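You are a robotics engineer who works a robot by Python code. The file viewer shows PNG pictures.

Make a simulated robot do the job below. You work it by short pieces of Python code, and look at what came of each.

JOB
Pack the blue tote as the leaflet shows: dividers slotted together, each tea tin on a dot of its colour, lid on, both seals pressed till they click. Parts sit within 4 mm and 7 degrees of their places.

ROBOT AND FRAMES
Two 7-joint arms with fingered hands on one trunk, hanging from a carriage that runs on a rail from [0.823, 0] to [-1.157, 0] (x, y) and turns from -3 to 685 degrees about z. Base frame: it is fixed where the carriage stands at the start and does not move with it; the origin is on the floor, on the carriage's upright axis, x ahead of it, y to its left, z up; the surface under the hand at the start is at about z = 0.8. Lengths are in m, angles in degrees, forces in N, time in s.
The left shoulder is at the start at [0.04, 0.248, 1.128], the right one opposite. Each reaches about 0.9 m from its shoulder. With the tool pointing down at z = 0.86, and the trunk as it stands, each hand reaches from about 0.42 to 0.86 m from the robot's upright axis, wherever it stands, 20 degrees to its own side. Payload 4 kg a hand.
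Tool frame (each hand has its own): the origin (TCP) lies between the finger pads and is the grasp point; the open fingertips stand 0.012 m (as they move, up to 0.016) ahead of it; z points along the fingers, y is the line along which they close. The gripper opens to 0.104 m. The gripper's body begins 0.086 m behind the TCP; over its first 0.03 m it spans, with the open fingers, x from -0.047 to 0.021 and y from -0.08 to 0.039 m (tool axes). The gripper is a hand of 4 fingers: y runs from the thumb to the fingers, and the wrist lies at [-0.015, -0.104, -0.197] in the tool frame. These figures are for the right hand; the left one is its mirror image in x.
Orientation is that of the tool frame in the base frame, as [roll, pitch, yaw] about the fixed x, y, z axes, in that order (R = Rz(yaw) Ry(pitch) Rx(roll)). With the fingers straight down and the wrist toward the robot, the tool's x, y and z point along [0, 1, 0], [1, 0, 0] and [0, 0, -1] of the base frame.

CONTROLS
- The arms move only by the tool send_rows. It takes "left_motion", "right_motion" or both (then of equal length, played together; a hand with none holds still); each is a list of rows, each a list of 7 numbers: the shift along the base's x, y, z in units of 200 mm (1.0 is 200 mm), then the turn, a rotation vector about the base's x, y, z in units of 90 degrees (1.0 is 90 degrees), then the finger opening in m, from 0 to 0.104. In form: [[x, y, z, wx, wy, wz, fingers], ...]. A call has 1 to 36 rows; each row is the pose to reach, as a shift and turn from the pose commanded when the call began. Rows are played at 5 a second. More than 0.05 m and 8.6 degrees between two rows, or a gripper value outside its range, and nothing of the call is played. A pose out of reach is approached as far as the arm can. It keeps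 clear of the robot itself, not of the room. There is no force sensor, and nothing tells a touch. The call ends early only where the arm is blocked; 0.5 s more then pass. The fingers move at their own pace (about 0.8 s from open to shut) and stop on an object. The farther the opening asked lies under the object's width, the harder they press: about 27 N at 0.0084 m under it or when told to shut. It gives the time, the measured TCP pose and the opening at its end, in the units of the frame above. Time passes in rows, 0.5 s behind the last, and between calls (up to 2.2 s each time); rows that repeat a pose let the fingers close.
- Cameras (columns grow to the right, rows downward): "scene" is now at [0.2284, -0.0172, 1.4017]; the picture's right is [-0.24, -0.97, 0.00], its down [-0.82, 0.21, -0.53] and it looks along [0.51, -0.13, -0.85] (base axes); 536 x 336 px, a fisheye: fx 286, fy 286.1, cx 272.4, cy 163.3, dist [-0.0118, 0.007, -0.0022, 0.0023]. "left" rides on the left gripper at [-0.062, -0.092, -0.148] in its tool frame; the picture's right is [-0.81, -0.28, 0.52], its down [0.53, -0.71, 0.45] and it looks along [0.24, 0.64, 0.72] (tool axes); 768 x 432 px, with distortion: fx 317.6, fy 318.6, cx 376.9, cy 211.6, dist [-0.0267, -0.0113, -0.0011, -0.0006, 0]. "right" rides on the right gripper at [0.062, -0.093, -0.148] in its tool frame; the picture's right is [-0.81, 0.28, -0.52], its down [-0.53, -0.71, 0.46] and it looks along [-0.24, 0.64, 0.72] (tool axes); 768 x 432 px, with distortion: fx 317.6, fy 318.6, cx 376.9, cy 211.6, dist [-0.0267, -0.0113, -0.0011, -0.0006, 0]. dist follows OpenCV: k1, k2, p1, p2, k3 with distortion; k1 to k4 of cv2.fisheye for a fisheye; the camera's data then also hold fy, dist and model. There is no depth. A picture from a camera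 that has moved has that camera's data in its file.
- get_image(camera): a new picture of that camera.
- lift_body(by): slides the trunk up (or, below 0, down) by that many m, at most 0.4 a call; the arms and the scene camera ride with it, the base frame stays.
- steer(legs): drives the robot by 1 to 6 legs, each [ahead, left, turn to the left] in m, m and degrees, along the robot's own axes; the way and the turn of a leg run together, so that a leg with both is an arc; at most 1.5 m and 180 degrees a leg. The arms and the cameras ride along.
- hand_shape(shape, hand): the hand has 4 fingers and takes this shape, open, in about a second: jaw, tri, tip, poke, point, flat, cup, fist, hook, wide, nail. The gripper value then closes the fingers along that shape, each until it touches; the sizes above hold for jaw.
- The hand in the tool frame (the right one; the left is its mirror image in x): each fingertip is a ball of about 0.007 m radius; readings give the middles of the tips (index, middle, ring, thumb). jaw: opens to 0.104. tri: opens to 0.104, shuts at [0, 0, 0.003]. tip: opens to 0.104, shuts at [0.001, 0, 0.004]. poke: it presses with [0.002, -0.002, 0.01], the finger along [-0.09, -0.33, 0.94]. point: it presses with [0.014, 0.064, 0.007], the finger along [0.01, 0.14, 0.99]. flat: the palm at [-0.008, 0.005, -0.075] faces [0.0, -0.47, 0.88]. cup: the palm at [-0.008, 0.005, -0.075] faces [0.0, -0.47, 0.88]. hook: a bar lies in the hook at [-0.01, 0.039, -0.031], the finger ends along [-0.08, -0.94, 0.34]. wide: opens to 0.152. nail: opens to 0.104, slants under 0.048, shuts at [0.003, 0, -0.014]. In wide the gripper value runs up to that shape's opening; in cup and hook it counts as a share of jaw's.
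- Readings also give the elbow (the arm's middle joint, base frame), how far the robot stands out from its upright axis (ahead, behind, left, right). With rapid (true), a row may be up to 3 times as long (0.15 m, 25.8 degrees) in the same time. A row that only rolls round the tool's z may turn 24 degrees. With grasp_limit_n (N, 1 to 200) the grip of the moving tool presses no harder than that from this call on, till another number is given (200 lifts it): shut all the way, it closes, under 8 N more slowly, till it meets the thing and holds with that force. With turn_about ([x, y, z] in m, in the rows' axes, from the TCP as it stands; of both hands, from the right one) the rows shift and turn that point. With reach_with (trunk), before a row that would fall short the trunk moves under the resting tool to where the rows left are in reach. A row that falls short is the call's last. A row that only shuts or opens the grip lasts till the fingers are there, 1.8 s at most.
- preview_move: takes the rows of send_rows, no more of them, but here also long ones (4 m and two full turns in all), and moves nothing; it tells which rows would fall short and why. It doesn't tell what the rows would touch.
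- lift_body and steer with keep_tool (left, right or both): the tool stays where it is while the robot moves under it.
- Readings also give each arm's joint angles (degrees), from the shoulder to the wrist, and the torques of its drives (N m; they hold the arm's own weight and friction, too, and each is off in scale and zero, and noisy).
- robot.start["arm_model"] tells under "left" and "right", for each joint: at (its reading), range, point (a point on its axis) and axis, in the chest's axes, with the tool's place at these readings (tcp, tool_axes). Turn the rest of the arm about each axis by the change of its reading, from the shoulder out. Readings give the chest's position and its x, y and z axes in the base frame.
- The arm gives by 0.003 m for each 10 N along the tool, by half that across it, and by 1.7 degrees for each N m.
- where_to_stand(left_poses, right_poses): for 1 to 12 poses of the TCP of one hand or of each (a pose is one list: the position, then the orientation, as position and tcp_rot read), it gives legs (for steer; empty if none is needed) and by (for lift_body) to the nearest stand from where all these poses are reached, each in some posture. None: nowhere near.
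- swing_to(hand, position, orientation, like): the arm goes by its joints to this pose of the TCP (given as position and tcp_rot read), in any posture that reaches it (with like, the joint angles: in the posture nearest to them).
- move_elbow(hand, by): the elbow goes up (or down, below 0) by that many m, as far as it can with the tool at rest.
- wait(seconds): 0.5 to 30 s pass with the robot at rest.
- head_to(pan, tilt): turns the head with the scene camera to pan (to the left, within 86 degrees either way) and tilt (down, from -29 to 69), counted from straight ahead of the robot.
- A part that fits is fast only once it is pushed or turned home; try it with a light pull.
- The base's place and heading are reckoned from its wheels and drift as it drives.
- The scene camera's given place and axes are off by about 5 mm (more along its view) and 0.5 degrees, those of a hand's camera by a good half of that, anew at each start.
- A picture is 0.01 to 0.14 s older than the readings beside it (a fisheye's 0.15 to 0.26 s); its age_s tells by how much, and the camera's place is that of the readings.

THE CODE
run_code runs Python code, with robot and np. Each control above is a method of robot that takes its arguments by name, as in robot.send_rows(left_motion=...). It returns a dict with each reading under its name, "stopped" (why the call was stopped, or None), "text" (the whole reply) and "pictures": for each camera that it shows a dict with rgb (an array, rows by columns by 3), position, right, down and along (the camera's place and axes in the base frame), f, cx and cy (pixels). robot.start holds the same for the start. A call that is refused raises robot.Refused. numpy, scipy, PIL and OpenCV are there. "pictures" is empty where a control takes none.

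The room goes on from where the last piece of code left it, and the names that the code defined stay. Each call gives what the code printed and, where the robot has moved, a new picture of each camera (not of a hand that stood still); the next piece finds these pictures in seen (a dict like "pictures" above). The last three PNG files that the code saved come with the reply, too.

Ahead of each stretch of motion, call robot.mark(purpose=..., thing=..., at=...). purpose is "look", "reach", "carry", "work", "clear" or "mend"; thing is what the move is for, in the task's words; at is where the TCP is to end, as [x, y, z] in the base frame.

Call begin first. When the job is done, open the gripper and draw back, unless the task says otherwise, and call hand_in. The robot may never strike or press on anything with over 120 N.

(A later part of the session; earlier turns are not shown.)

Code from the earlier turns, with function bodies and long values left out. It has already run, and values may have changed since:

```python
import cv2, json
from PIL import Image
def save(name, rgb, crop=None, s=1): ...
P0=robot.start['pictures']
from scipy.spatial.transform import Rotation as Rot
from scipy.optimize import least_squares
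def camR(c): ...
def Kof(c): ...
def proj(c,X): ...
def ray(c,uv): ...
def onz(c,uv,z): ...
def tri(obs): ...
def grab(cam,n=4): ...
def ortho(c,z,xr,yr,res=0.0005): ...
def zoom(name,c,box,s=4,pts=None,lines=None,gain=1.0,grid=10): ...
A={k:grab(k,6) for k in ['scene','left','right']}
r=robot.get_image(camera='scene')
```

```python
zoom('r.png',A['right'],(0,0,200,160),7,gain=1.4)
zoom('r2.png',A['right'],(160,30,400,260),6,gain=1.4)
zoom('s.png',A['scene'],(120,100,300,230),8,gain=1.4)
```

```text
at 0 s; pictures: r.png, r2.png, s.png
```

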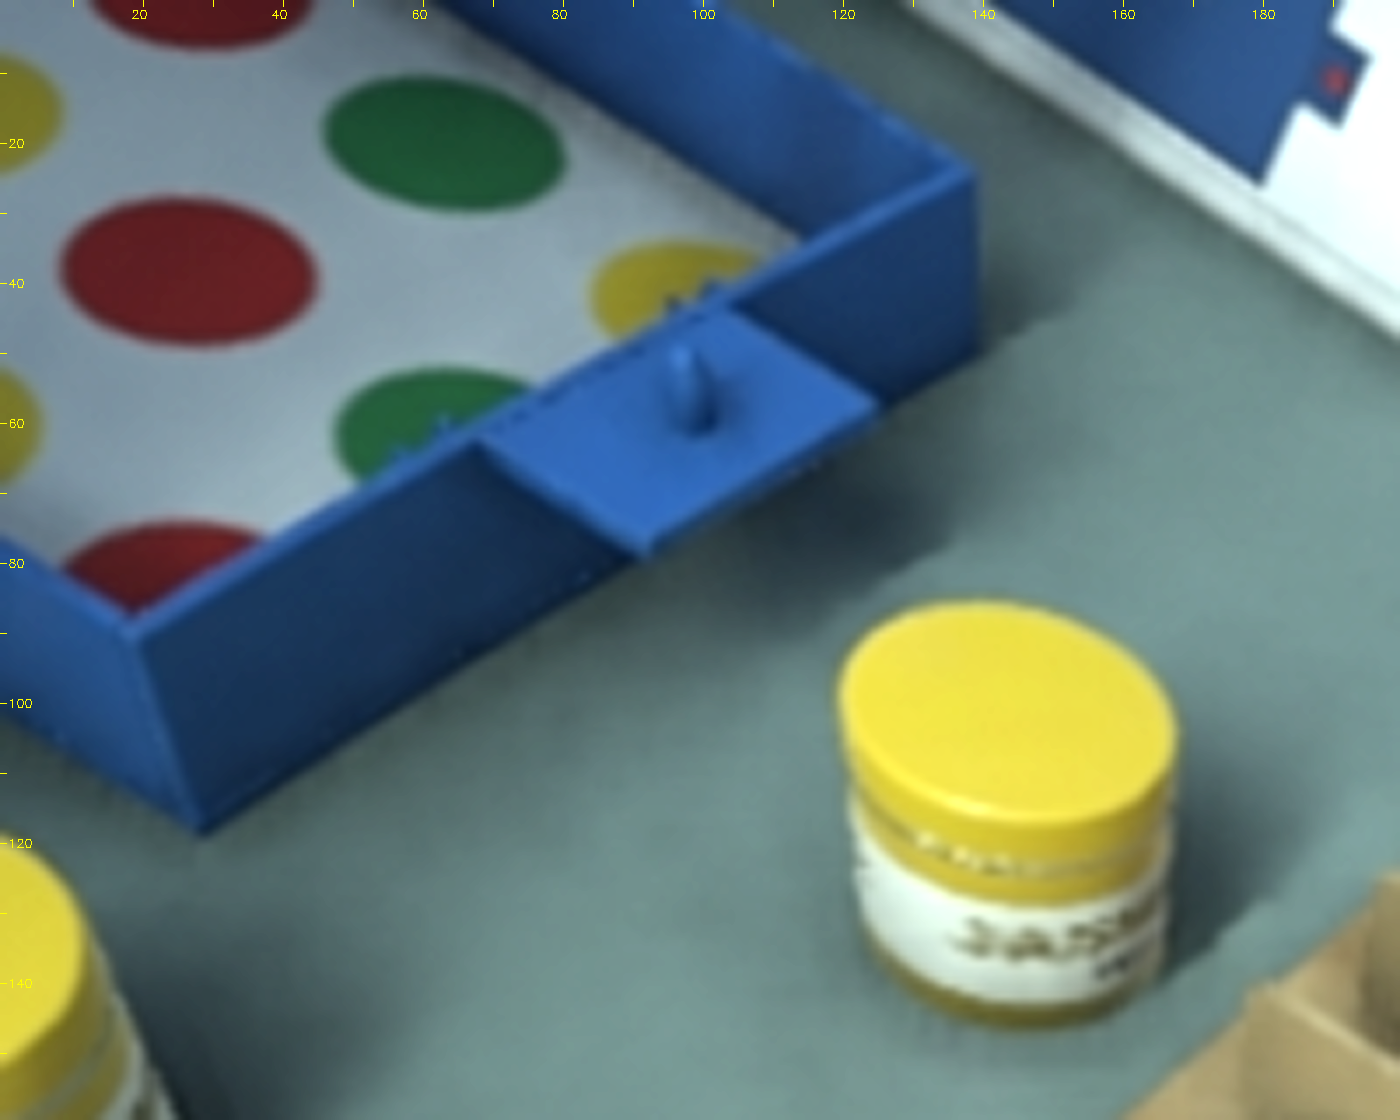

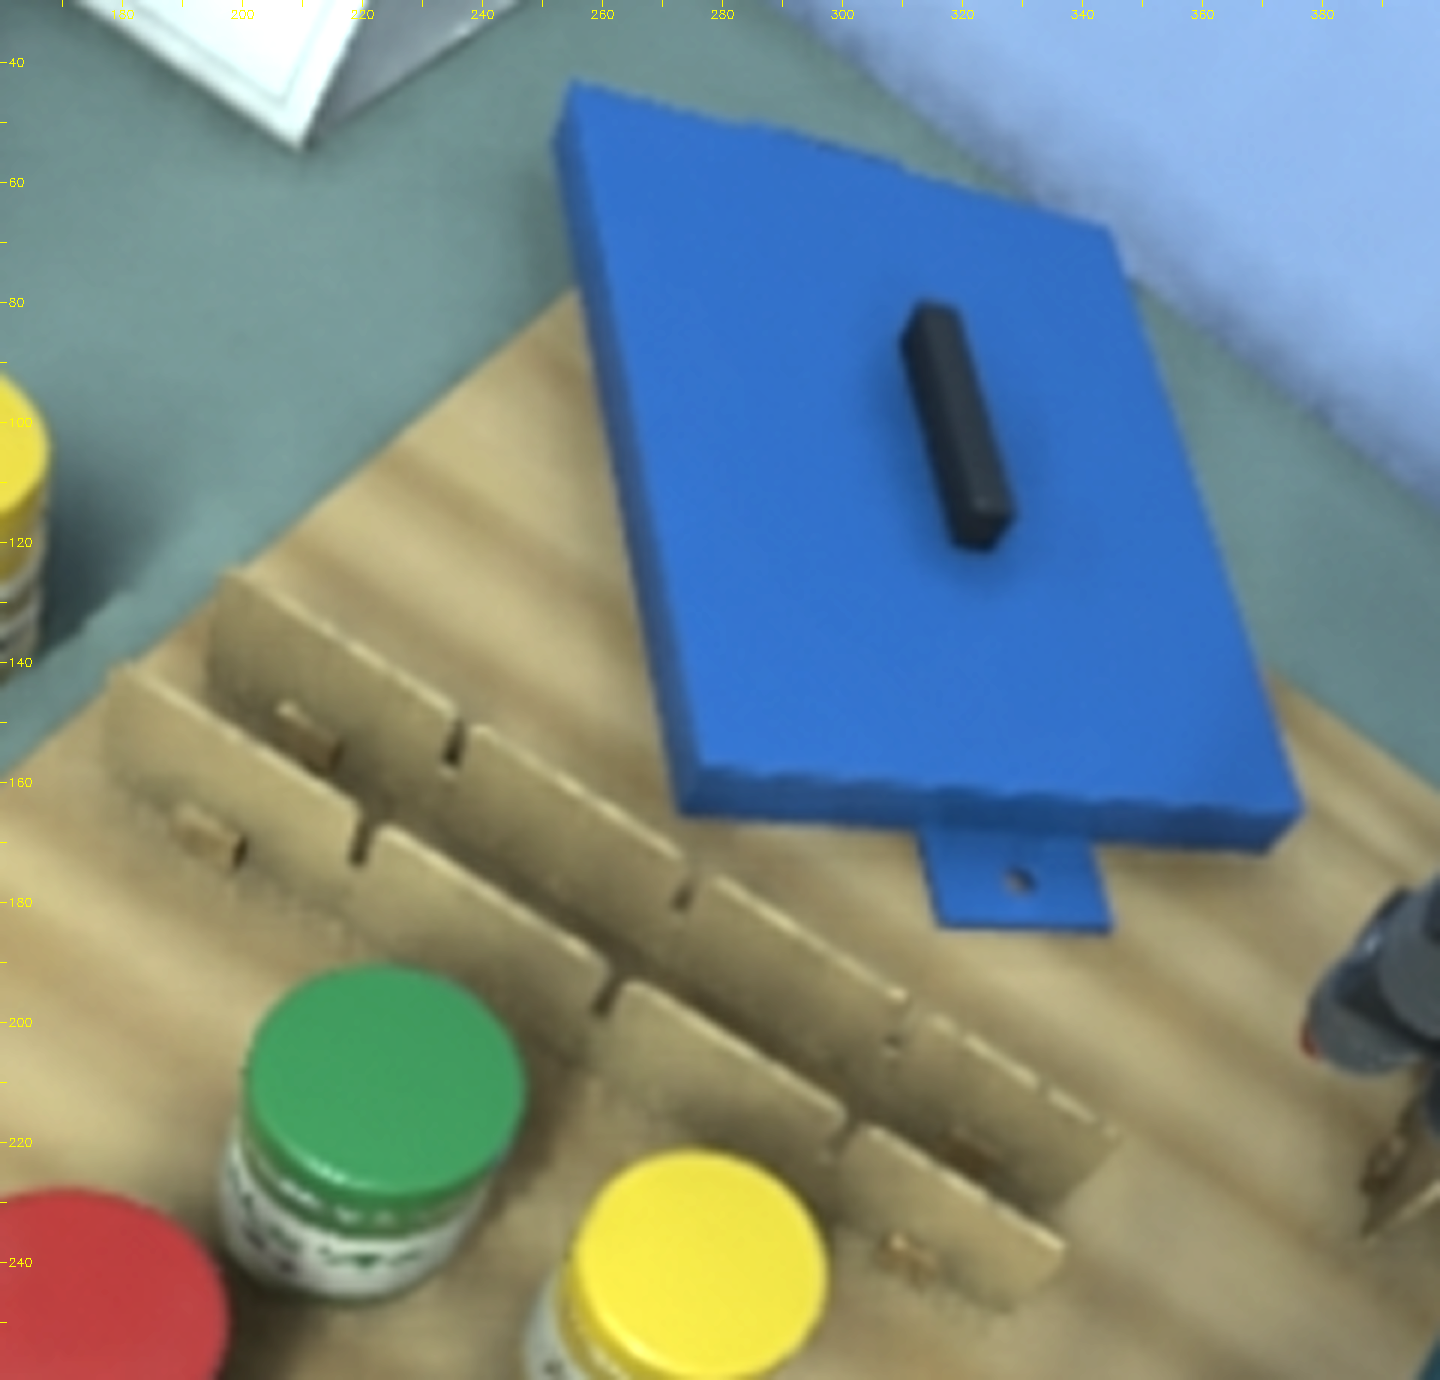

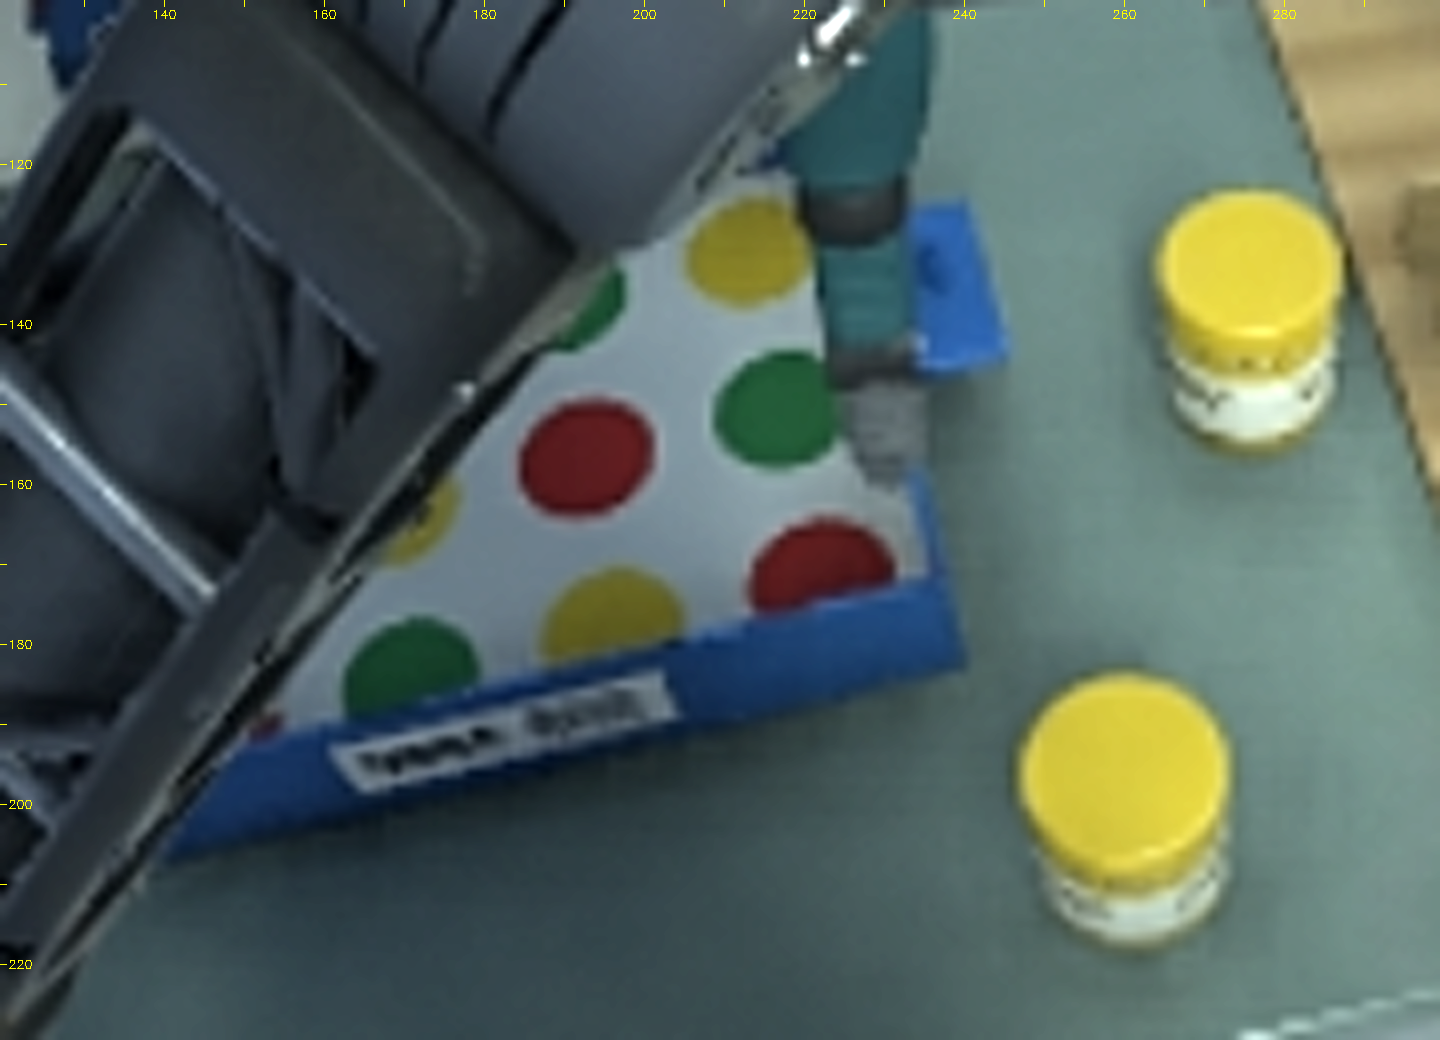

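```python
def px(box,s,x,y): return np.array([box[0]+(x+.5)/s-.5, box[1]+(y+.5)/s-.5])
L1=lambda x,y:(A['left'],px((230,170),4,x,y)); L2=lambda x,y:(A['left'],px((420,0),4,x,y))
R1=lambda x,y:(A['right'],px((0,0),7,x,y)); R2=lambda x,y:(A['right'],px((160,30),6,x,y))
S1=lambda x,y:(A['scene'],px((240,20),6,x,y)); S2=lambda x,y:(A['scene'],px((120,100),8,x,y))
F={'tote NR top':[L1(1031,645),R1(133,637),S2(932,577)],
'tote FR top':[L1(690,80),R1(975,172)],
'tab near':[L1(960,318),R1(645,548),S2(1007,355)],
'tab far':[L1(865,167),R1(880,403),S2(968,203)],
'pin tip':[L1(848,245),R1(682,347)],
'tote NR bot':[R1(203,835),S2(968,664)],
'red dot r2c3':[L1(616,507),R1(188,271),S2(586,458)],
'green dot r3c3':[L1(561,356),R1(445,143)],
'ytin':[L1(1190,143),R1(1008,705),S2(1249,260)],
'lid NL top':[L2(62,378),R2(573,80),S1(88,292)],
'lid NR top':[L2(833,375),R2(700,765),S1(545,528)],
'lid NR bot':[L2(833,433),R2(680,812),S1(538,560)],
'lid FL top':[L2(245,33),R2(1110,229),S1(316,116)],
'lid FR top':[R2(1305,805),S1(735,312)],
'lid hole':[L2(980,177),R2(1019,881),S1(670,457)],
'hdl L top':[L2(350,128),R2(938,303),S1(350,226)],
'hdl R top':[L2(598,98),R2(988,510),S1(492,294)],
'far slot1':[L2(797,521),R2(463,720),S1(480,596)],
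'far slot2':[L2(1032,374),R2(697,868),S1(622,568)],
'far slot3':[L2(1252,226),R2(920,1005),S1(755,543)],
'near slot1':[L2(918,611),R2(368,818),S1(513,664)],
'near slot2':[L2(1165,457),R2(618,976),S1(658,634)],
'near slot3':[L2(1392,305),R2(858,1120),S1(790,609)],
'near L top':[L2(675,750),R2(112,668),S1(367,692)],
'near L bot':[L2(678,829),R2(102,752)],
'far L top':[L2(574,657),R2(225,570),S1(335,622)],
'near R top':[R2(1066,1248),S1(911,590)],
'far R top':[R2(1122,1135),S1(872,523)],
}
T={}
for k,o in F.items():
    T[k],e=tri(o); print(k,T[k],e)
print('NL top',onz(A['left'],L1(200,1028)[1],T['tote NR top'][2]))
```

```text
tote NR top [ 0.5327 -0.0251  0.8719] [array([-11.6,  -9.1]), array([-4.1, -2.3]), array([5.1, 4.2])]
tote FR top [ 0.7406 -0.0147  0.859 ] [array([-0.8, -1.6]), array([-1.1,  1.2])]
tab near [ 0.612  -0.0526  0.8615] [array([-3. , -3.5]), array([-0.2, -1.7]), array([1.3, 2.6])]
tab far [ 0.6716 -0.0512  0.8619] [array([-2.6, -3.4]), array([-0.2, -0.8]), array([0.9, 2.3])]
pin tip [ 0.636  -0.0389  0.8809] [array([-0.9, -2.3]), array([-1.7,  1.3])]
tote NR bot [ 0.5425 -0.0218  0.8146] [array([ 2.3, -3.5]), array([0.7, 2.1])]
red dot r2c3 [0.6362 0.0802 0.8208] [array([-2.3, -3.2]), array([-0.2, -1.6]), array([1.2, 2.6])]
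green dot r3c3 [0.6984 0.0817 0.8183] [array([-0.5, -1.5]), array([-1.2,  0.9])]
ytin [ 0.6134 -0.1256  0.8798] [array([-3.9, -4.5]), array([-0.4, -1.9]), array([1.5, 3.1])]
lid NL top [ 0.9019 -0.1316  0.8406] [array([-2.7, -2.9]), array([0.1, 0.5]), array([0.5, 1.9])]
lid NR top [ 0.6887 -0.2963  0.842 ] [array([-2.7, -3.1]), array([ 0.5, -1.8]), array([0.9, 2.7])]
lid NR bot [ 0.6883 -0.2967  0.8195] [array([-2.9, -4. ]), array([ 0.2, -1.7]), array([1. , 2.9])]
lid FL top [ 1.0343 -0.2929  0.8381] [array([-2.5, -2.4]), array([ 0.6, -0.1]), array([0.4, 1.9])]
lid FR top [ 0.8246 -0.4597  0.838 ] [array([ 1.1, -1.3]), array([0. , 1.1])]
lid hole [ 0.7388 -0.3889  0.8194] [array([-3.4, -2.8]), array([ 0.4, -1.7]), array([1.2, 2.7])]
hdl L top [ 0.8952 -0.268   0.8616] [array([-3.2, -3. ]), array([ 0.6, -0.4]), array([0.7, 2.4])]
hdl R top [ 0.824  -0.32    0.8628] [array([-3.8, -2.6]), array([ 0.9, -1.5]), array([1.2, 2.9])]
far slot1 [ 0.6439 -0.2475  0.8593] [array([-4. , -3.2]), array([ 0.1, -1.9]), array([1.5, 2.7])]
far slot2 [ 0.6441 -0.3131  0.8596] [array([-3.9, -4. ]), array([ 0.1, -2. ]), array([1.3, 2.9])]
far slot3 [ 0.6453 -0.379   0.8598] [array([-3.3, -4.5]), array([ 0.2, -1.9]), array([1.1, 2.9])]
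near slot1 [ 0.6038 -0.2471  0.8615] [array([-4., -4.]), array([ 0. , -2.5]), array([1.5, 3.1])]
near slot2 [ 0.605  -0.3131  0.8599] [array([-3.3, -4.6]), array([ 0.4, -2.9]), array([1.3, 3.5])]
near slot3 [ 0.6062 -0.3795  0.8588] [array([-3.8, -4.6]), array([ 0. , -2.8]), array([1.6, 3.3])]
near L top [ 0.6038 -0.1847  0.8614] [array([-3. , -2.9]), array([ 0.9, -3.4]), array([1.5, 3.3])]
near L bot [ 0.6002 -0.1842  0.8223] [array([-0.7, -1.6]), array([-1. ,  0.8])]
far L top [ 0.6442 -0.1841  0.859 ] [array([-3.8, -2.9]), array([ 0.3, -2.1]), array([1.6, 2.8])]
near R top [ 0.6107 -0.4444  0.8559] [array([ 1.8, -3.3]), array([0.6, 2.1])]
far R top [ 0.6527 -0.4459  0.8548] [array([ 1.8, -3.1]), array([0.4, 2.1])]
NL top [[0.5258 0.23   0.8719]]
at 0 s; pictures: none, as the robot has not moved
```

```python
F['tote NR top']=[L1(975,615),R1(133,637),S2(932,577)]
F['tote NR bot']=[L1(1031,645),R1(203,835),S2(968,664)]
for k in A: A[k]['name']=k
OFF={k:np.zeros(6) for k in A}
def cor(c,off=None):
    o=(OFF if off is None else off)[c['name']]; R=camR(c); d=dict(c)
    d['position']=c['position']+R@o[:3]; R2_=R@Rot.from_rotvec(o[3:]).as_matrix()
    d['right'],d['down'],d['along']=R2_.T; return d
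def BA(F,extra=None,sig=0.5):
    keys=list(F); X0=np.array([tri(F[k])[0] for k in keys]); names=['scene','left','right']
    pri={'scene':np.r_[.005,.005,.008,[np.radians(.5)]*3],'left':np.r_[.003,.003,.004,[np.radians(.3)]*3],'right':np.r_[.003,.003,.004,[np.radians(.3)]*3]}
    def res(p):
        off={n:p[6*i:6*i+6] for i,n in enumerate(names)}; X=p[18:].reshape(-1,3); cache={}; r=[]
        for k,x in zip(keys,X):
            for c,uv in F[k]:
                if id(c) not in cache: cache[id(c)]=cor(c,off)
                r+=list((proj(cache[id(c)],x)[0]-uv)/sig)
        for n in names: r+=list(off[n]/pri[n])
        if extra: r+=list(extra(dict(zip(keys,X)),off))
        return np.array(r)
    s=least_squares(res,np.r_[np.zeros(18),X0.ravel()],loss='soft_l1',x_scale=0.003)
    return {n:s.x[6*i:6*i+6] for i,n in enumerate(names)},dict(zip(keys,s.x[18:].reshape(-1,3))),s
def ex(X,off):
    r=[]
    for g in [['lid NL top','lid NR top','lid FL top','lid FR top'],['far slot1','far slot2','far slot3','near slot1','near slot2','near slot3'],['tote NR top','tote FR top'],['red dot r2c3','green dot r3c3']]:
        z=np.array([X[k][2] for k in g]); r+=list((z-z.mean())/0.0007)
    return r
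OFF,T,s=BA(F,ex)
for k in OFF: print(k,OFF[k][:3]*1000,np.degrees(OFF[k][3:]))
for k in T: print(k,T[k],[np.round(proj(cor(c),T[k])[0]-uv,1) for c,uv in F[k]])
sc=cor(A['scene'])
tins_px={'Y1':(125,1058),'Y2':(216,676),'R1':(530,1030),'R2':(719,917),'G1':(685,742),'Y3':(846,708),'G2':(910,886),'R3':(1076,826),'Y4':(1207,792),'G3':(1320,760),'R4':(1117,650),'G4':(1235,624)}
for k,p in tins_px.items(): print(k,onz(sc,S1(*p)[1],T['ytin'][2]))
for k,p in {'seal1':(845,405),'seal2':(1078,508),'tabR':(1380,905),'tabFR':(812,88),'sdN1':(955,483),'sdN2':(1016,472),'sdN3':(1073,464)}.items(): print(k,onz(sc,S1(*p)[1],0.82))
for k,p in {'sd1F':(808,198),'sd2F':(866,193),'sd3F':(922,190),'sd1N':(977,430),'sd2N':(1040,420),'sd3N':(1097,412)}.items(): print(k,onz(sc,S1(*p)[1],0.858))
print('edge',onz(sc,[[115,263],[270,230],[400,195]],0.817))
print('leaflet',onz(sc,[[112,125]],0.817),onz(cor(A['left']),[[433,144]],0.817))
```

```text
scene [ 6.6901  7.1375 -5.8276] [-0.3977 -0.1912  0.1155]
left [-1.0922 -0.9023  0.105 ] [0.1152 0.0556 0.0843]
right [-0.5944 -0.7388  1.8756] [-0.2027  0.0268 -0.273 ]
tote NR top [ 0.5401 -0.019   0.8536] [array([-0.2, -0.5]), array([-0.3,  0. ]), array([0.8, 0.8])]
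tote FR top [ 0.7446 -0.0138  0.8537] [array([-0.1,  0. ]), array([0. , 0.1])]
tab near [ 0.6122 -0.0529  0.8538] [array([0. , 0.1]), array([0. , 0.1]), array([-0. , -0.4])]
tab far [ 0.6718 -0.0516  0.8555] [array([ 0.1, -0. ]), array([-0.1,  0.2]), array([-0.3, -0.6])]
pin tip [ 0.6393 -0.0381  0.8752] [array([-0.2, -0.7]), array([-0.5,  0.5])]
tote NR bot [ 0.5395 -0.0209  0.805 ] [array([0.3, 0.2]), array([ 0.2, -0.3]), array([-0.6,  0.1])]
red dot r2c3 [0.6385 0.0836 0.8092] [array([0.1, 0.1]), array([ 0.1, -0.1]), array([-0.1,  0.1])]
green dot r3c3 [0.7043 0.0857 0.8092] [array([0. , 0.1]), array([ 0.1, -0.1])]
ytin [ 0.6124 -0.1271  0.8734] [array([-0.2, -0.4]), array([-0.3,  0.3]), array([0.2, 0.1])]
lid NL top [ 0.8971 -0.1333  0.8388] [array([-0.2, -0.2]), array([-0.3,  0.5]), array([ 0. , -0.3])]
lid NR top [ 0.6863 -0.2981  0.8387] [array([0.4, 0.3]), array([ 0.2, -0.6]), array([-0.4, -0.3])]
lid NR bot [ 0.6863 -0.299   0.8145] [array([ 0. , -0.2]), array([-0.1,  0.1]), array([-0.2,  0.2])]
lid FL top [ 1.0243 -0.2931  0.8388] [array([-0., -0.]), array([0., 0.]), array([-0. ,  0.1])]
lid FR top [ 0.8136 -0.459   0.8389] [array([-0.1,  0.6]), array([-0.5, -0.7])]
lid hole [ 0.735  -0.3907  0.8169] [array([0. , 0.2]), array([ 0.1, -0.2]), array([ 0.2, -0.1])]
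hdl L top [ 0.8881 -0.2689  0.861 ] [array([-0.1, -0.2]), array([-0.1,  0.1]), array([0. , 0.3])]
hdl R top [ 0.8175 -0.3209  0.8622] [array([0. , 0.2]), array([ 0.3, -0.6]), array([0.4, 0.6])]
far slot1 [ 0.6418 -0.2499  0.8553] [array([-0. ,  0.3]), array([ 0.1, -0.1]), array([ 0.3, -0.4])]
far slot2 [ 0.6418 -0.3156  0.8554] [array([-0.1, -0. ]), array([-0. ,  0.2]), array([0., 0.])]
far slot3 [ 0.6429 -0.3815  0.8554] [array([-0.1, -0.2]), array([-0.1,  0.4]), array([-0.4,  0.1])]
near slot1 [ 0.6022 -0.2498  0.8556] [array([-0.1,  0.2]), array([0.2, 0.1]), array([0.2, 0.1])]
near slot2 [ 0.6027 -0.3155  0.855 ] [array([ 0.2, -0.1]), array([ 0.1, -0.6]), array([-0.2,  0.5])]
near slot3 [ 0.603  -0.3822  0.855 ] [array([ 0. , -0.2]), array([-0.3, -0.2]), array([0.3, 0.3])]
near L top [ 0.6026 -0.1864  0.8561] [array([0.2, 0.8]), array([ 0.9, -1.7]), array([0. , 0.1])]
near L bot [ 0.6017 -0.1853  0.8185] [array([-0.1, -0.3]), array([-0.3,  0.3])]
far L top [ 0.6424 -0.1863  0.8543] [array([0. , 0.7]), array([ 0.3, -0.4]), array([ 0.4, -0.2])]
near R top [ 0.6015 -0.4443  0.8571] [array([-0. ,  0.1]), array([-0. , -0.2])]
far R top [ 0.6421 -0.4452  0.857 ] [array([-0.,  0.]), array([-0., -0.])]
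Y1 [[ 0.4625 -0.0558  0.8734]]
Y2 [[ 0.6124 -0.1264  0.8734]]
R1 [[ 0.4375 -0.1936  0.8734]]
R2 [[ 0.4621 -0.2778  0.8734]]
G1 [[ 0.5383 -0.296   0.8734]]
Y3 [[ 0.5381 -0.3706  0.8734]]
G2 [[ 0.4548 -0.3589  0.8734]]
R3 [[ 0.4612 -0.4459  0.8734]]
Y4 [[ 0.4604 -0.5208  0.8734]]
G3 [[ 0.4605 -0.595   0.8734]]
R4 [[ 0.5382 -0.5181  0.8734]]
G4 [[ 0.5387 -0.5951  0.8734]]
seal1 [[ 0.7508 -0.5014  0.82  ]]
seal2 [[ 0.6594 -0.6008  0.82  ]]
tabR [[ 0.4042 -0.6377  0.82  ]]
tabFR [[ 1.0389 -0.6403  0.82  ]]
sdN1 [[ 0.6878 -0.5356  0.82  ]]
sdN2 [[ 0.6891 -0.5772  0.82  ]]
sdN3 [[ 0.689  -0.6172  0.82  ]]
sd1F [[ 0.8772 -0.5362  0.858 ]]
sd2F [[ 0.8782 -0.5765  0.858 ]]
sd3F [[ 0.8779 -0.6162  0.858 ]]
sd1N [[ 0.6885 -0.535   0.858 ]]
sd2N [[ 0.6897 -0.5772  0.858 ]]
sd3N [[ 0.6904 -0.6172  0.858 ]]
edge [[ 0.3969  0.3033  0.817 ]
 [ 0.4048 -0.0609  0.817 ]
 [ 0.4028 -0.3828  0.817 ]]
leaflet [[0.815  0.3275 0.817 ]] [[ 0.8232 -0.0851  0.817 ]]
at 0 s; pictures: none, as the robot has not moved
```

```python
AM=robot.start['arm_model']
def fk(side,q,chest=None,full=False):
    m=AM[side]; R=np.eye(3); t=np.zeros(3); pts=[]
    for i in range(7):
        a=np.array(m['axis'][i]); a=a/np.linalg.norm(a); p=np.array(m['point'][i])
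        pts.append(R@p+t)
        Ri=Rot.from_rotvec(a*np.radians(q[i]-m['at'][i])).as_matrix()
        t=R@(p-Ri@p)+t; R=R@Ri
    P=R@np.array(m['tcp'])+t; Rt=R@np.array(m['tool_axes']).T; pts=np.array(pts)
    if chest is not None:
        cp,h=chest; Rc=Rot.from_euler('z',h,degrees=True).as_matrix(); P=Rc@P+cp; Rt=Rc@Rt; pts=pts@Rc.T+cp
    return (P,Rt,pts) if full else (P,Rt)
def Rdown(a):  # tool y (thumb->fingers) at heading a, fingers straight down
    return Rot.from_euler('xyz',[180,0,90+a],degrees=True).as_matrix()
def ik(side,P,R,chest,q0=None,w=0.002):
    m=AM[side]; rg=np.array(m['range']); mid=rg.mean(1); half=(rg[:,1]-rg[:,0])/2
    q0=np.clip(np.array(m['at'] if q0 is None else q0),rg[:,0]+1,rg[:,1]-1)
    def f(q):
        p,r=fk(side,q,chest); return np.r_[(p-P)*10,Rot.from_matrix(r@R.T).as_rotvec()*2,w*5*((q-mid)/half)**3]
    s=least_squares(f,q0,bounds=(rg[:,0],rg[:,1]),max_nfev=60); p,r=fk(side,s.x,chest)
    return s.x,np.linalg.norm(p-P),np.min(np.minimum(s.x-rg[:,0],rg[:,1]-s.x))
poses={'ld':([.60,-.315,.85],0),'ldT':([.675,.117,.845],1.5),'sd':([.783,-.617,.85],90),'sd1':([.783,-.535,.85],90),'sdT':([.64,.183,.845],91.5),
'Y1':([.46,-.056,.865],45),'R1':([.44,-.19,.875],45),'G2':([.455,-.36,.875],45),'G3':([.46,-.595,.875],45),'tFL':([.706,.218,.865],46),'tNL':([.574,.215,.865],46),'tFLh':([.706,.218,.96],46),'R1h':([.44,-.19,.98],45),'G3h':([.46,-.595,.98],45),
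'lid':([.853,-.295,.855],-52),'lidT':([.642,.117,.895],1.5),'sealL':([.64,.27,.87],60),'seal2':([.66,-.6,.825],30)}
import time; t0=time.time()
for bx,h,lz in [(0,0,0),(.1,0,0),(.1,0,.15),(.17,0,.15),(.17,0,.25),(.17,10,.2)]:
    out=[]
    for k,(p,a) in poses.items():
        q,e,mg=ik('right',np.array(p),Rdown(a),(np.array([bx,0,1.128+lz]),h),q0=[30,50,-20,80,60,-60,20])
        out.append(f"{k}:{'X%.0f'%(e*1000) if e>0.002 else '%.0f'%mg}")
    print(bx,h,lz,' '.join(out))
print(time.time()-t0)
print(fk('right',AM['right']['at'],None,True)[2]); print(fk('left',AM['left']['at'],None,True)[2])
```

```text
0 0 0 ld:41 ldT:16 sd:X100 sd1:X81 sdT:X12 Y1:21 R1:14 G2:27 G3:38 tFL:X22 tNL:17 tFLh:X19 R1h:14 G3h:32 lid:X33 lidT:21 sealL:X17 seal2:X4
0.1 0 0 ld:20 ldT:26 sd:X61 sd1:X41 sdT:21 Y1:3 R1:X12 G2:10 G3:26 tFL:13 tNL:23 tFLh:13 R1h:X11 G3h:18 lid:31 lidT:28 sealL:10 seal2:46
0.1 0 0.15 ld:32 ldT:22 sd:X76 sd1:X55 sdT:13 Y1:16 R1:9 G2:21 G3:17 tFL:4 tNL:21 tFLh:11 R1h:X5 G3h:29 lid:19 lidT:26 sealL:3 seal2:38
0.17 0 0.15 ld:21 ldT:26 sd:X50 sd1:X29 sdT:23 Y1:7 R1:0 G2:13 G3:26 tFL:16 tNL:23 tFLh:19 R1h:X36 G3h:29 lid:34 lidT:29 sealL:12 seal2:60
0.17 0 0.25 ld:35 ldT:21 sd:X69 sd1:X47 sdT:16 Y1:22 R1:15 G2:27 G3:30 tFL:8 tNL:20 tFLh:16 R1h:X4 G3h:27 lid:36 lidT:25 sealL:5 seal2:36
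0.17 10 0.2 ld:22 ldT:34 sd:X47 sd1:X25 sdT:34 Y1:9 R1:3 G2:17 G3:13 tFL:27 tNL:32 tFLh:31 R1h:X39 G3h:16 lid:36 lidT:27 sealL:22 seal2:44
6.9274070262908936
[[ 0.04   -0.1765  0.    ]
 [ 0.04   -0.2483  0.    ]
 [ 0.0149 -0.3326  0.0416]
 [-0.0147 -0.5331  0.1488]
 [ 0.0985 -0.5163  0.1709]
 [ 0.3206 -0.4286  0.1829]
 [ 0.3537 -0.4286  0.139 ]]
[[ 0.04    0.1765  0.    ]
 [ 0.04    0.2483  0.    ]
 [ 0.128   0.2594 -0.04  ]
 [ 0.3444  0.2626 -0.1155]
 [ 0.3917  0.1778 -0.0509]
 [ 0.4294  0.0003  0.1047]
 [ 0.4625  0.0003  0.0608]]
at 0 s; pictures: none, as the robot has not moved
```

```python
lc=cor(A['left'])
print('left table edge',onz(lc,[[235,340],[237,425]],0.805))
d=ray(sc,[[0,135],[40,170],[75,200]]); print(d)
for y in (.36,.38,.4): print(y,[sc['position']+di*(y-sc['position'][1])/di[1] for di in d])
print('wall/cabinet corner rays'); d=ray(sc,[[66,0],[85,30]])
for y in (.38,): print([sc['position']+di*(y-sc['position'][1])/di[1] for di in d])
print('shelf', onz(sc,[[462,138]],0.0))
def best(side,p,As,chest):
    o=[]
    for a in As:
        q,e,mg=ik(side,np.array(p),Rdown(a),chest,q0=[30,50,-20,80,60,-60,20])
        o.append('X%.0f'%(e*1000) if e>0.002 else '%.0f'%mg)
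    return '/'.join(o)
poses={'ld':([.60,-.315,.85],[0]),'ldT':([.675,.117,.845],[1.5]),'sd':([.783,-.617,.85],[-90]),'sdh':([.783,-.617,.91],[-90]),'sd1':([.783,-.535,.85],[-90]),'sdT':([.64,.183,.845],[91.5,-88.5]),'sdT0':([.64,.05,.845],[91.5,-88.5]),
'Y1':([.46,-.056,.865],[45,90]),'R1':([.44,-.19,.875],[45,90,135]),'R1h':([.44,-.19,.97],[45,90,135]),'R2':([.46,-.278,.875],[45,135]),'G3':([.46,-.595,.875],[45]),'tFL':([.706,.218,.865],[46,136]),'tNL':([.574,.215,.865],[46,136]),
'lid':([.853,-.295,.855],[-52]),'lidT':([.642,.117,.895],[1.5]),'sealL':([.64,.27,.87],[0,45,90]),'seal2':([.66,-.6,.825],[30]),'seal1':([.75,-.5,.825],[0])}
for bx,h,lz in [(.12,10,0),(.12,10,.1),(.12,10,.2),(.16,0,0),(.16,0,.2)]:
    print(bx,h,lz,' '.join(k+':'+best('right',p,As,(np.array([bx,0,1.128+lz]),h)) for k,(p,As) in poses.items()))
```

```text
left table edge [[0.7116 0.3863 0.805 ]
 [0.5751 0.3832 0.805 ]]
[[ 0.5589  0.7026 -0.4405]
 [ 0.5072  0.6261 -0.5922]
 [ 0.4433  0.5482 -0.7092]]
0.36 [array([0.5213, 0.36  , 1.1638]), array([0.5269, 0.36  , 1.0421]), array([0.5263, 0.36  , 0.9094])]
0.38 [array([0.5372, 0.38  , 1.1512]), array([0.5431, 0.38  , 1.0232]), array([0.5425, 0.38  , 0.8836])]
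0.4 [array([0.5531, 0.4   , 1.1387]), array([0.5593, 0.4   , 1.0043]), array([0.5587, 0.4   , 0.8577])]
wall/cabinet corner rays
[array([1.0309, 0.38  , 1.1656]), array([1.0668, 0.38  , 1.03  ])]
shelf [[ 0.9189 -1.6139  0.    ]]
0.12 10 0 ld:9 ldT:32 sd:24 sdh:20 sd1:17 sdT:38/X6 sdT0:48/7 Y1:X22/4 R1:X38/0/11 R1h:X39/X3/11 R2:X14/18 G3:17 tFL:31/X15 tNL:36/25 lid:21 lidT:29 sealL:12/25/23 seal2:42 seal1:57
0.12 10 0.1 ld:17 ldT:34 sd:34 sdh:28 sd1:25 sdT:35/X13 sdT0:55/7 Y1:1/11 R1:X19/6/17 R1h:X37/0/11 R2:2/24 G3:24 tFL:28/X22 tNL:34/23 lid:30 lidT:27 sealL:10/23/21 seal2:49 seal1:65
0.12 10 0.2 ld:29 ldT:33 sd:X6 sdh:30 sd1:35 sdT:29/X26 sdT0:48/2 Y1:14/23 R1:8/18/28 R1h:X17/7/18 R2:14/34 G3:10 tFL:23/X37 tNL:31/15 lid:43 lidT:33 sealL:5/18/13 seal2:44 seal1:62
0.16 0 0 ld:9 ldT:28 sd:24 sdh:17 sd1:15 sdT:27/X25 sdT0:48/7 Y1:X19/5 R1:X38/0/11 R1h:X38/X3/11 R2:X16/18 G3:21 tFL:19/X20 tNL:24/14 lid:23 lidT:28 sealL:0/13/12 seal2:48 seal1:56
0.16 0 0.2 ld:29 ldT:23 sd:X4 sdh:32 sd1:36 sdT:19/X39 sdT0:39/4 Y1:15/24 R1:8/18/28 R1h:X17/7/18 R2:14/34 G3:9 tFL:11/X41 tNL:22/3 lid:39 lidT:27 sealL:X11/7/1 seal2:47 seal1:63
at 0 s; pictures: none, as the robot has not moved
```

```python
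robot.mark(purpose='reach',thing='long divider',at=[0.60,-0.33,1.21])
r=robot.steer(legs=[[0.12,0,0],[0,0,10]]); print(r['text'])
```

```text
time_s: 2.2
left_position: [0.6476, 0.0767, 1.0357]
left_tcp_rot: [-179.9, 0.0, 99.9]
left_finger_gap: 0.1036
left_shape: jaw
left_fingertips: [[-0.0059, 0.0583, 0.0028], [0.011, 0.0585, 0.0045], [0.0272, 0.0599, -0.0006], [-0.0003, -0.0585, 0.0012]]
left_joint angles: [65.6, 6.5, -47.7, 102.1, 27.7, -115.2, 55.1]
left_joint torques: [20.26, -1.7, 4.51, 4.2, -0.21, 0.37, 0.01]
left_elbow: [0.4153, 0.3175, 1.0118]
right_position: [0.6088, -0.3332, 1.1138]
right_tcp_rot: [-179.9, 0.0, 99.8]
right_finger_gap: 0.1036
right_shape: jaw
right_fingertips: [[0.0055, 0.0578, 0.0034], [-0.0112, 0.0589, 0.0036], [-0.0288, 0.0598, -0.0003], [0.0004, -0.0597, 0.0019]]
right_joint angles: [31.1, 119.9, -13.4, 122.4, 107.6, -58.7, 25.4]
right_joint torques: [5.5, 7.99, 9.25, -3.31, -0.21, 0.67, 0.05]
right_elbow: [0.1974, -0.5255, 1.2766]
trunk travel left (down, up): [-0.25, 0.513]
robot x, y, heading: [0.1201, -0.0024, 9.7]
stands out: [0.61, 0.094, 0.332, 0.612]
chest position: [0.1192, -0.0004, 1.1275]
chest axes: [[0.9852, 0.1712, 0.0], [-0.1712, 0.9852, 0.0002], [0.0, -0.0002, 1.0]]
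head pan, tilt: [-14.1, 58.2]
at 2 s; pictures: scene, right, left
```

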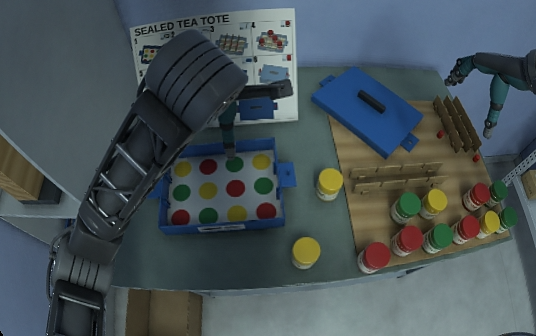

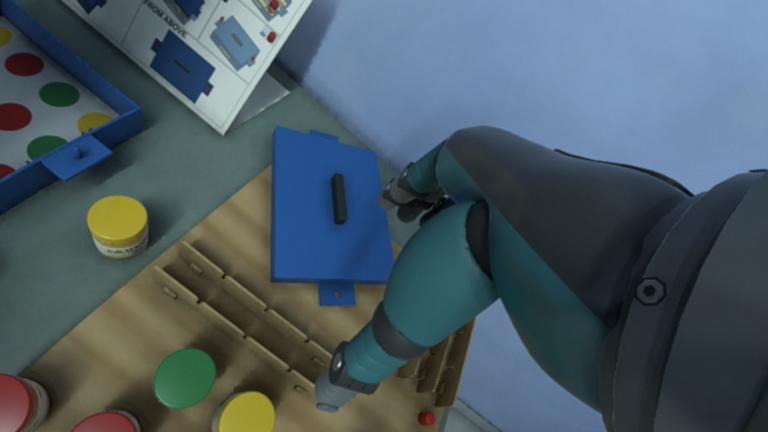

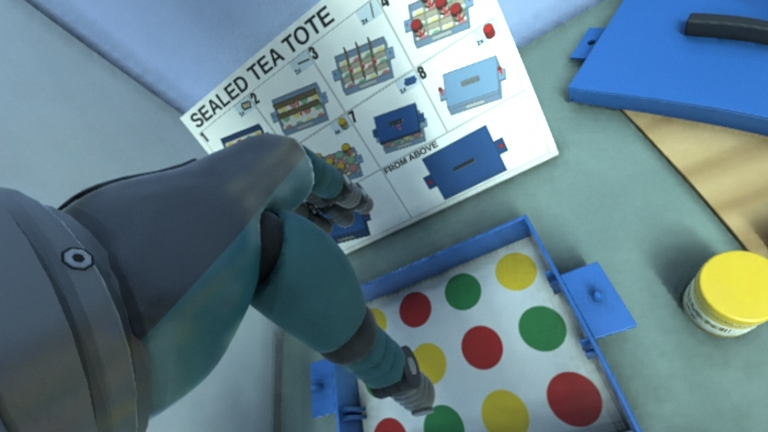

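```python
def grab(cam,n=4):
    ims=[]
    for i in range(n):
        r=robot.get_image(camera=cam); c=r['pictures'][cam]; ims.append(c['rgb'].astype(np.float32))
    c=dict(c); c['rgb']=np.clip(np.mean(ims,0)+.5,0,255).astype(np.uint8); c['name']=cam; return c
B={k:grab(k,6) for k in ['scene','left','right']}; rB=r
zoom('l.png',B['left'],(170,0,570,260),4,grid=0)
zoom('l2.png',B['left'],(490,200,670,432),6)
zoom('l3.png',B['left'],(295,330,415,432),10,gain=1.4)
```

```text
at 2 s; pictures: l.png, l2.png, l3.png
```

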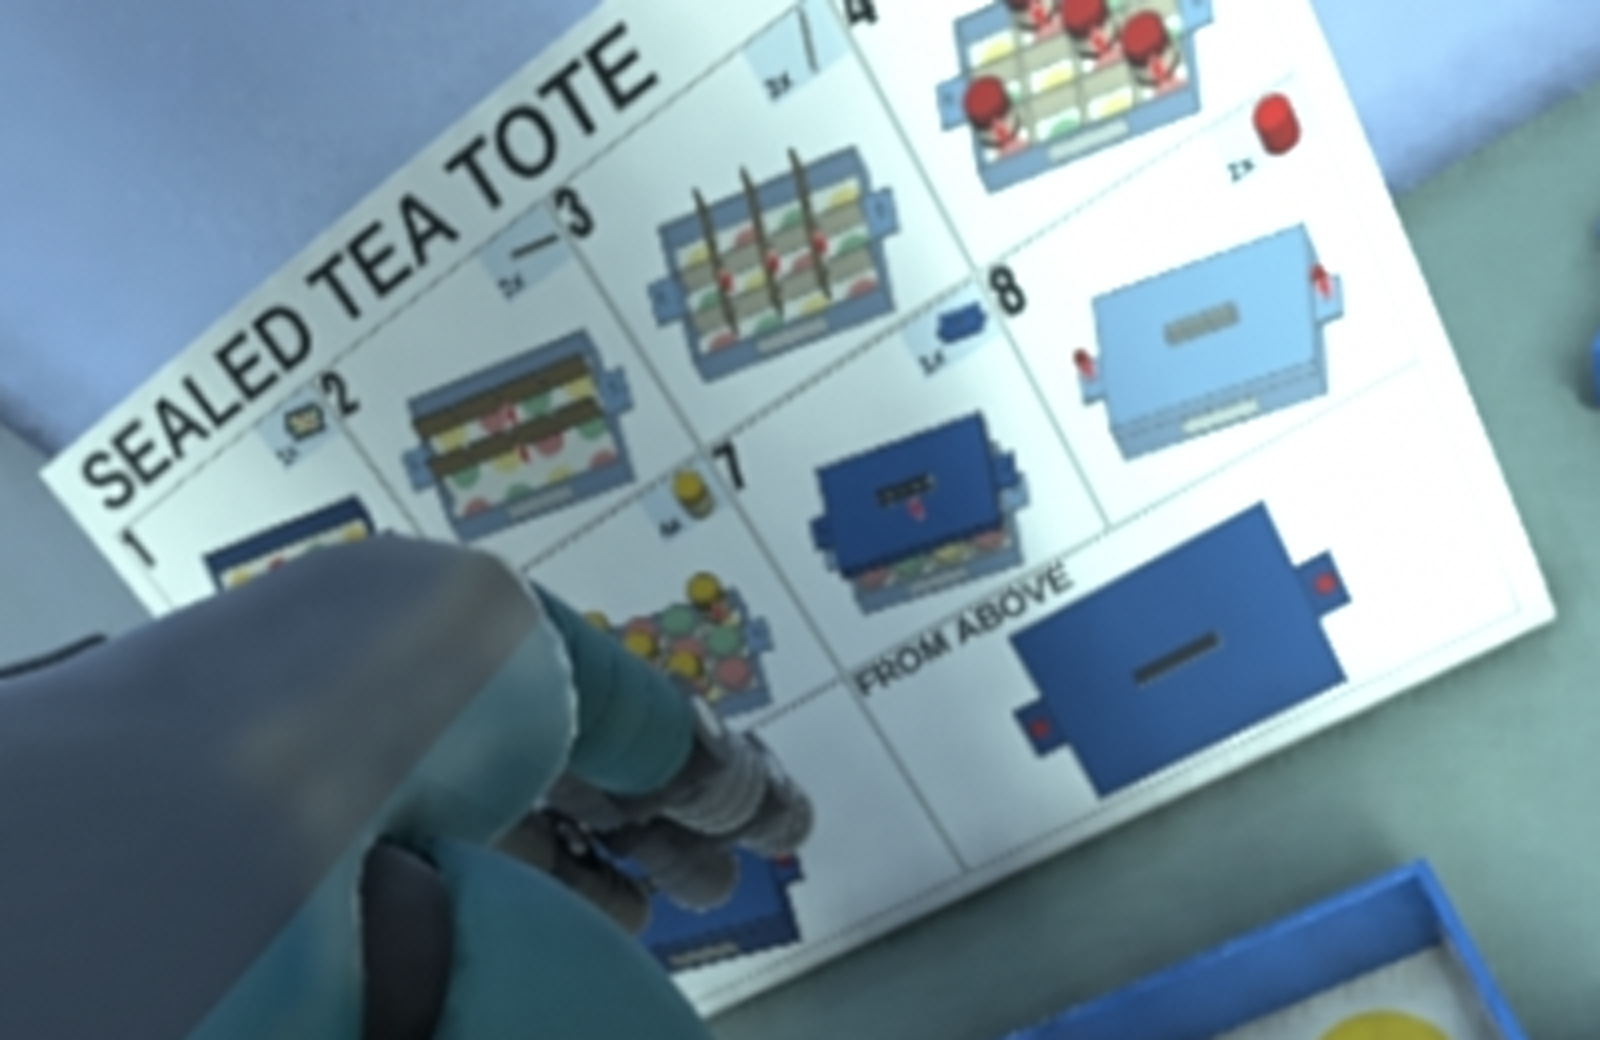

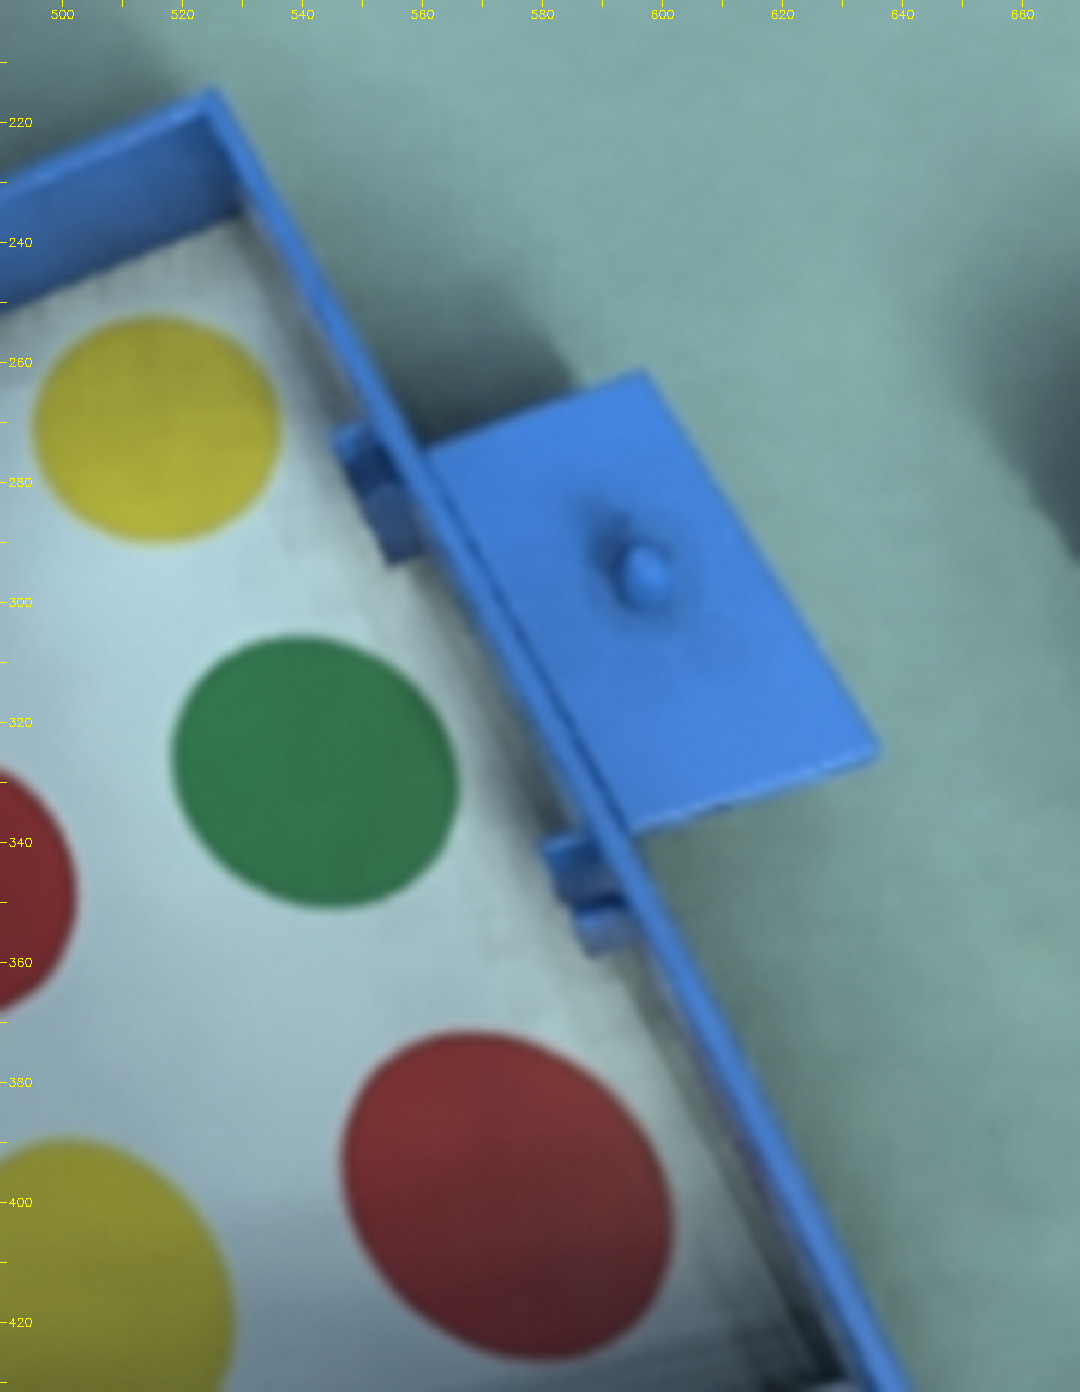

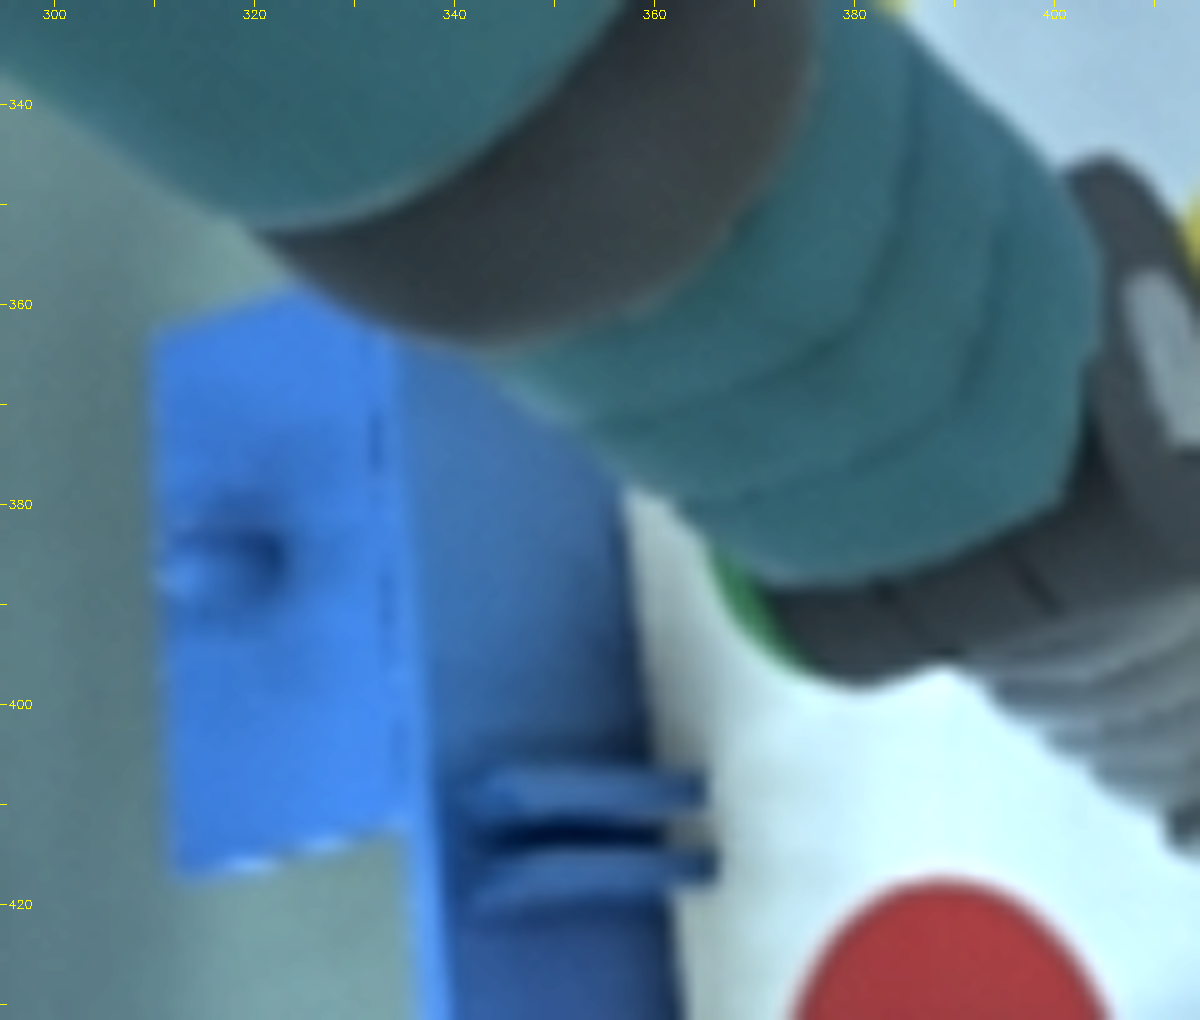

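```python
robot.mark(purpose='look',thing='free room left of the tote',at=list(rB['left_position']))
r=robot.head_to(pan=50,tilt=45); print(r['head pan, tilt'])
C=grab('scene',3); save('s.png',C['rgb'],None,2.5)
```

```text
[50.0, 44.9]
at 4 s; pictures: scene, s.png
```

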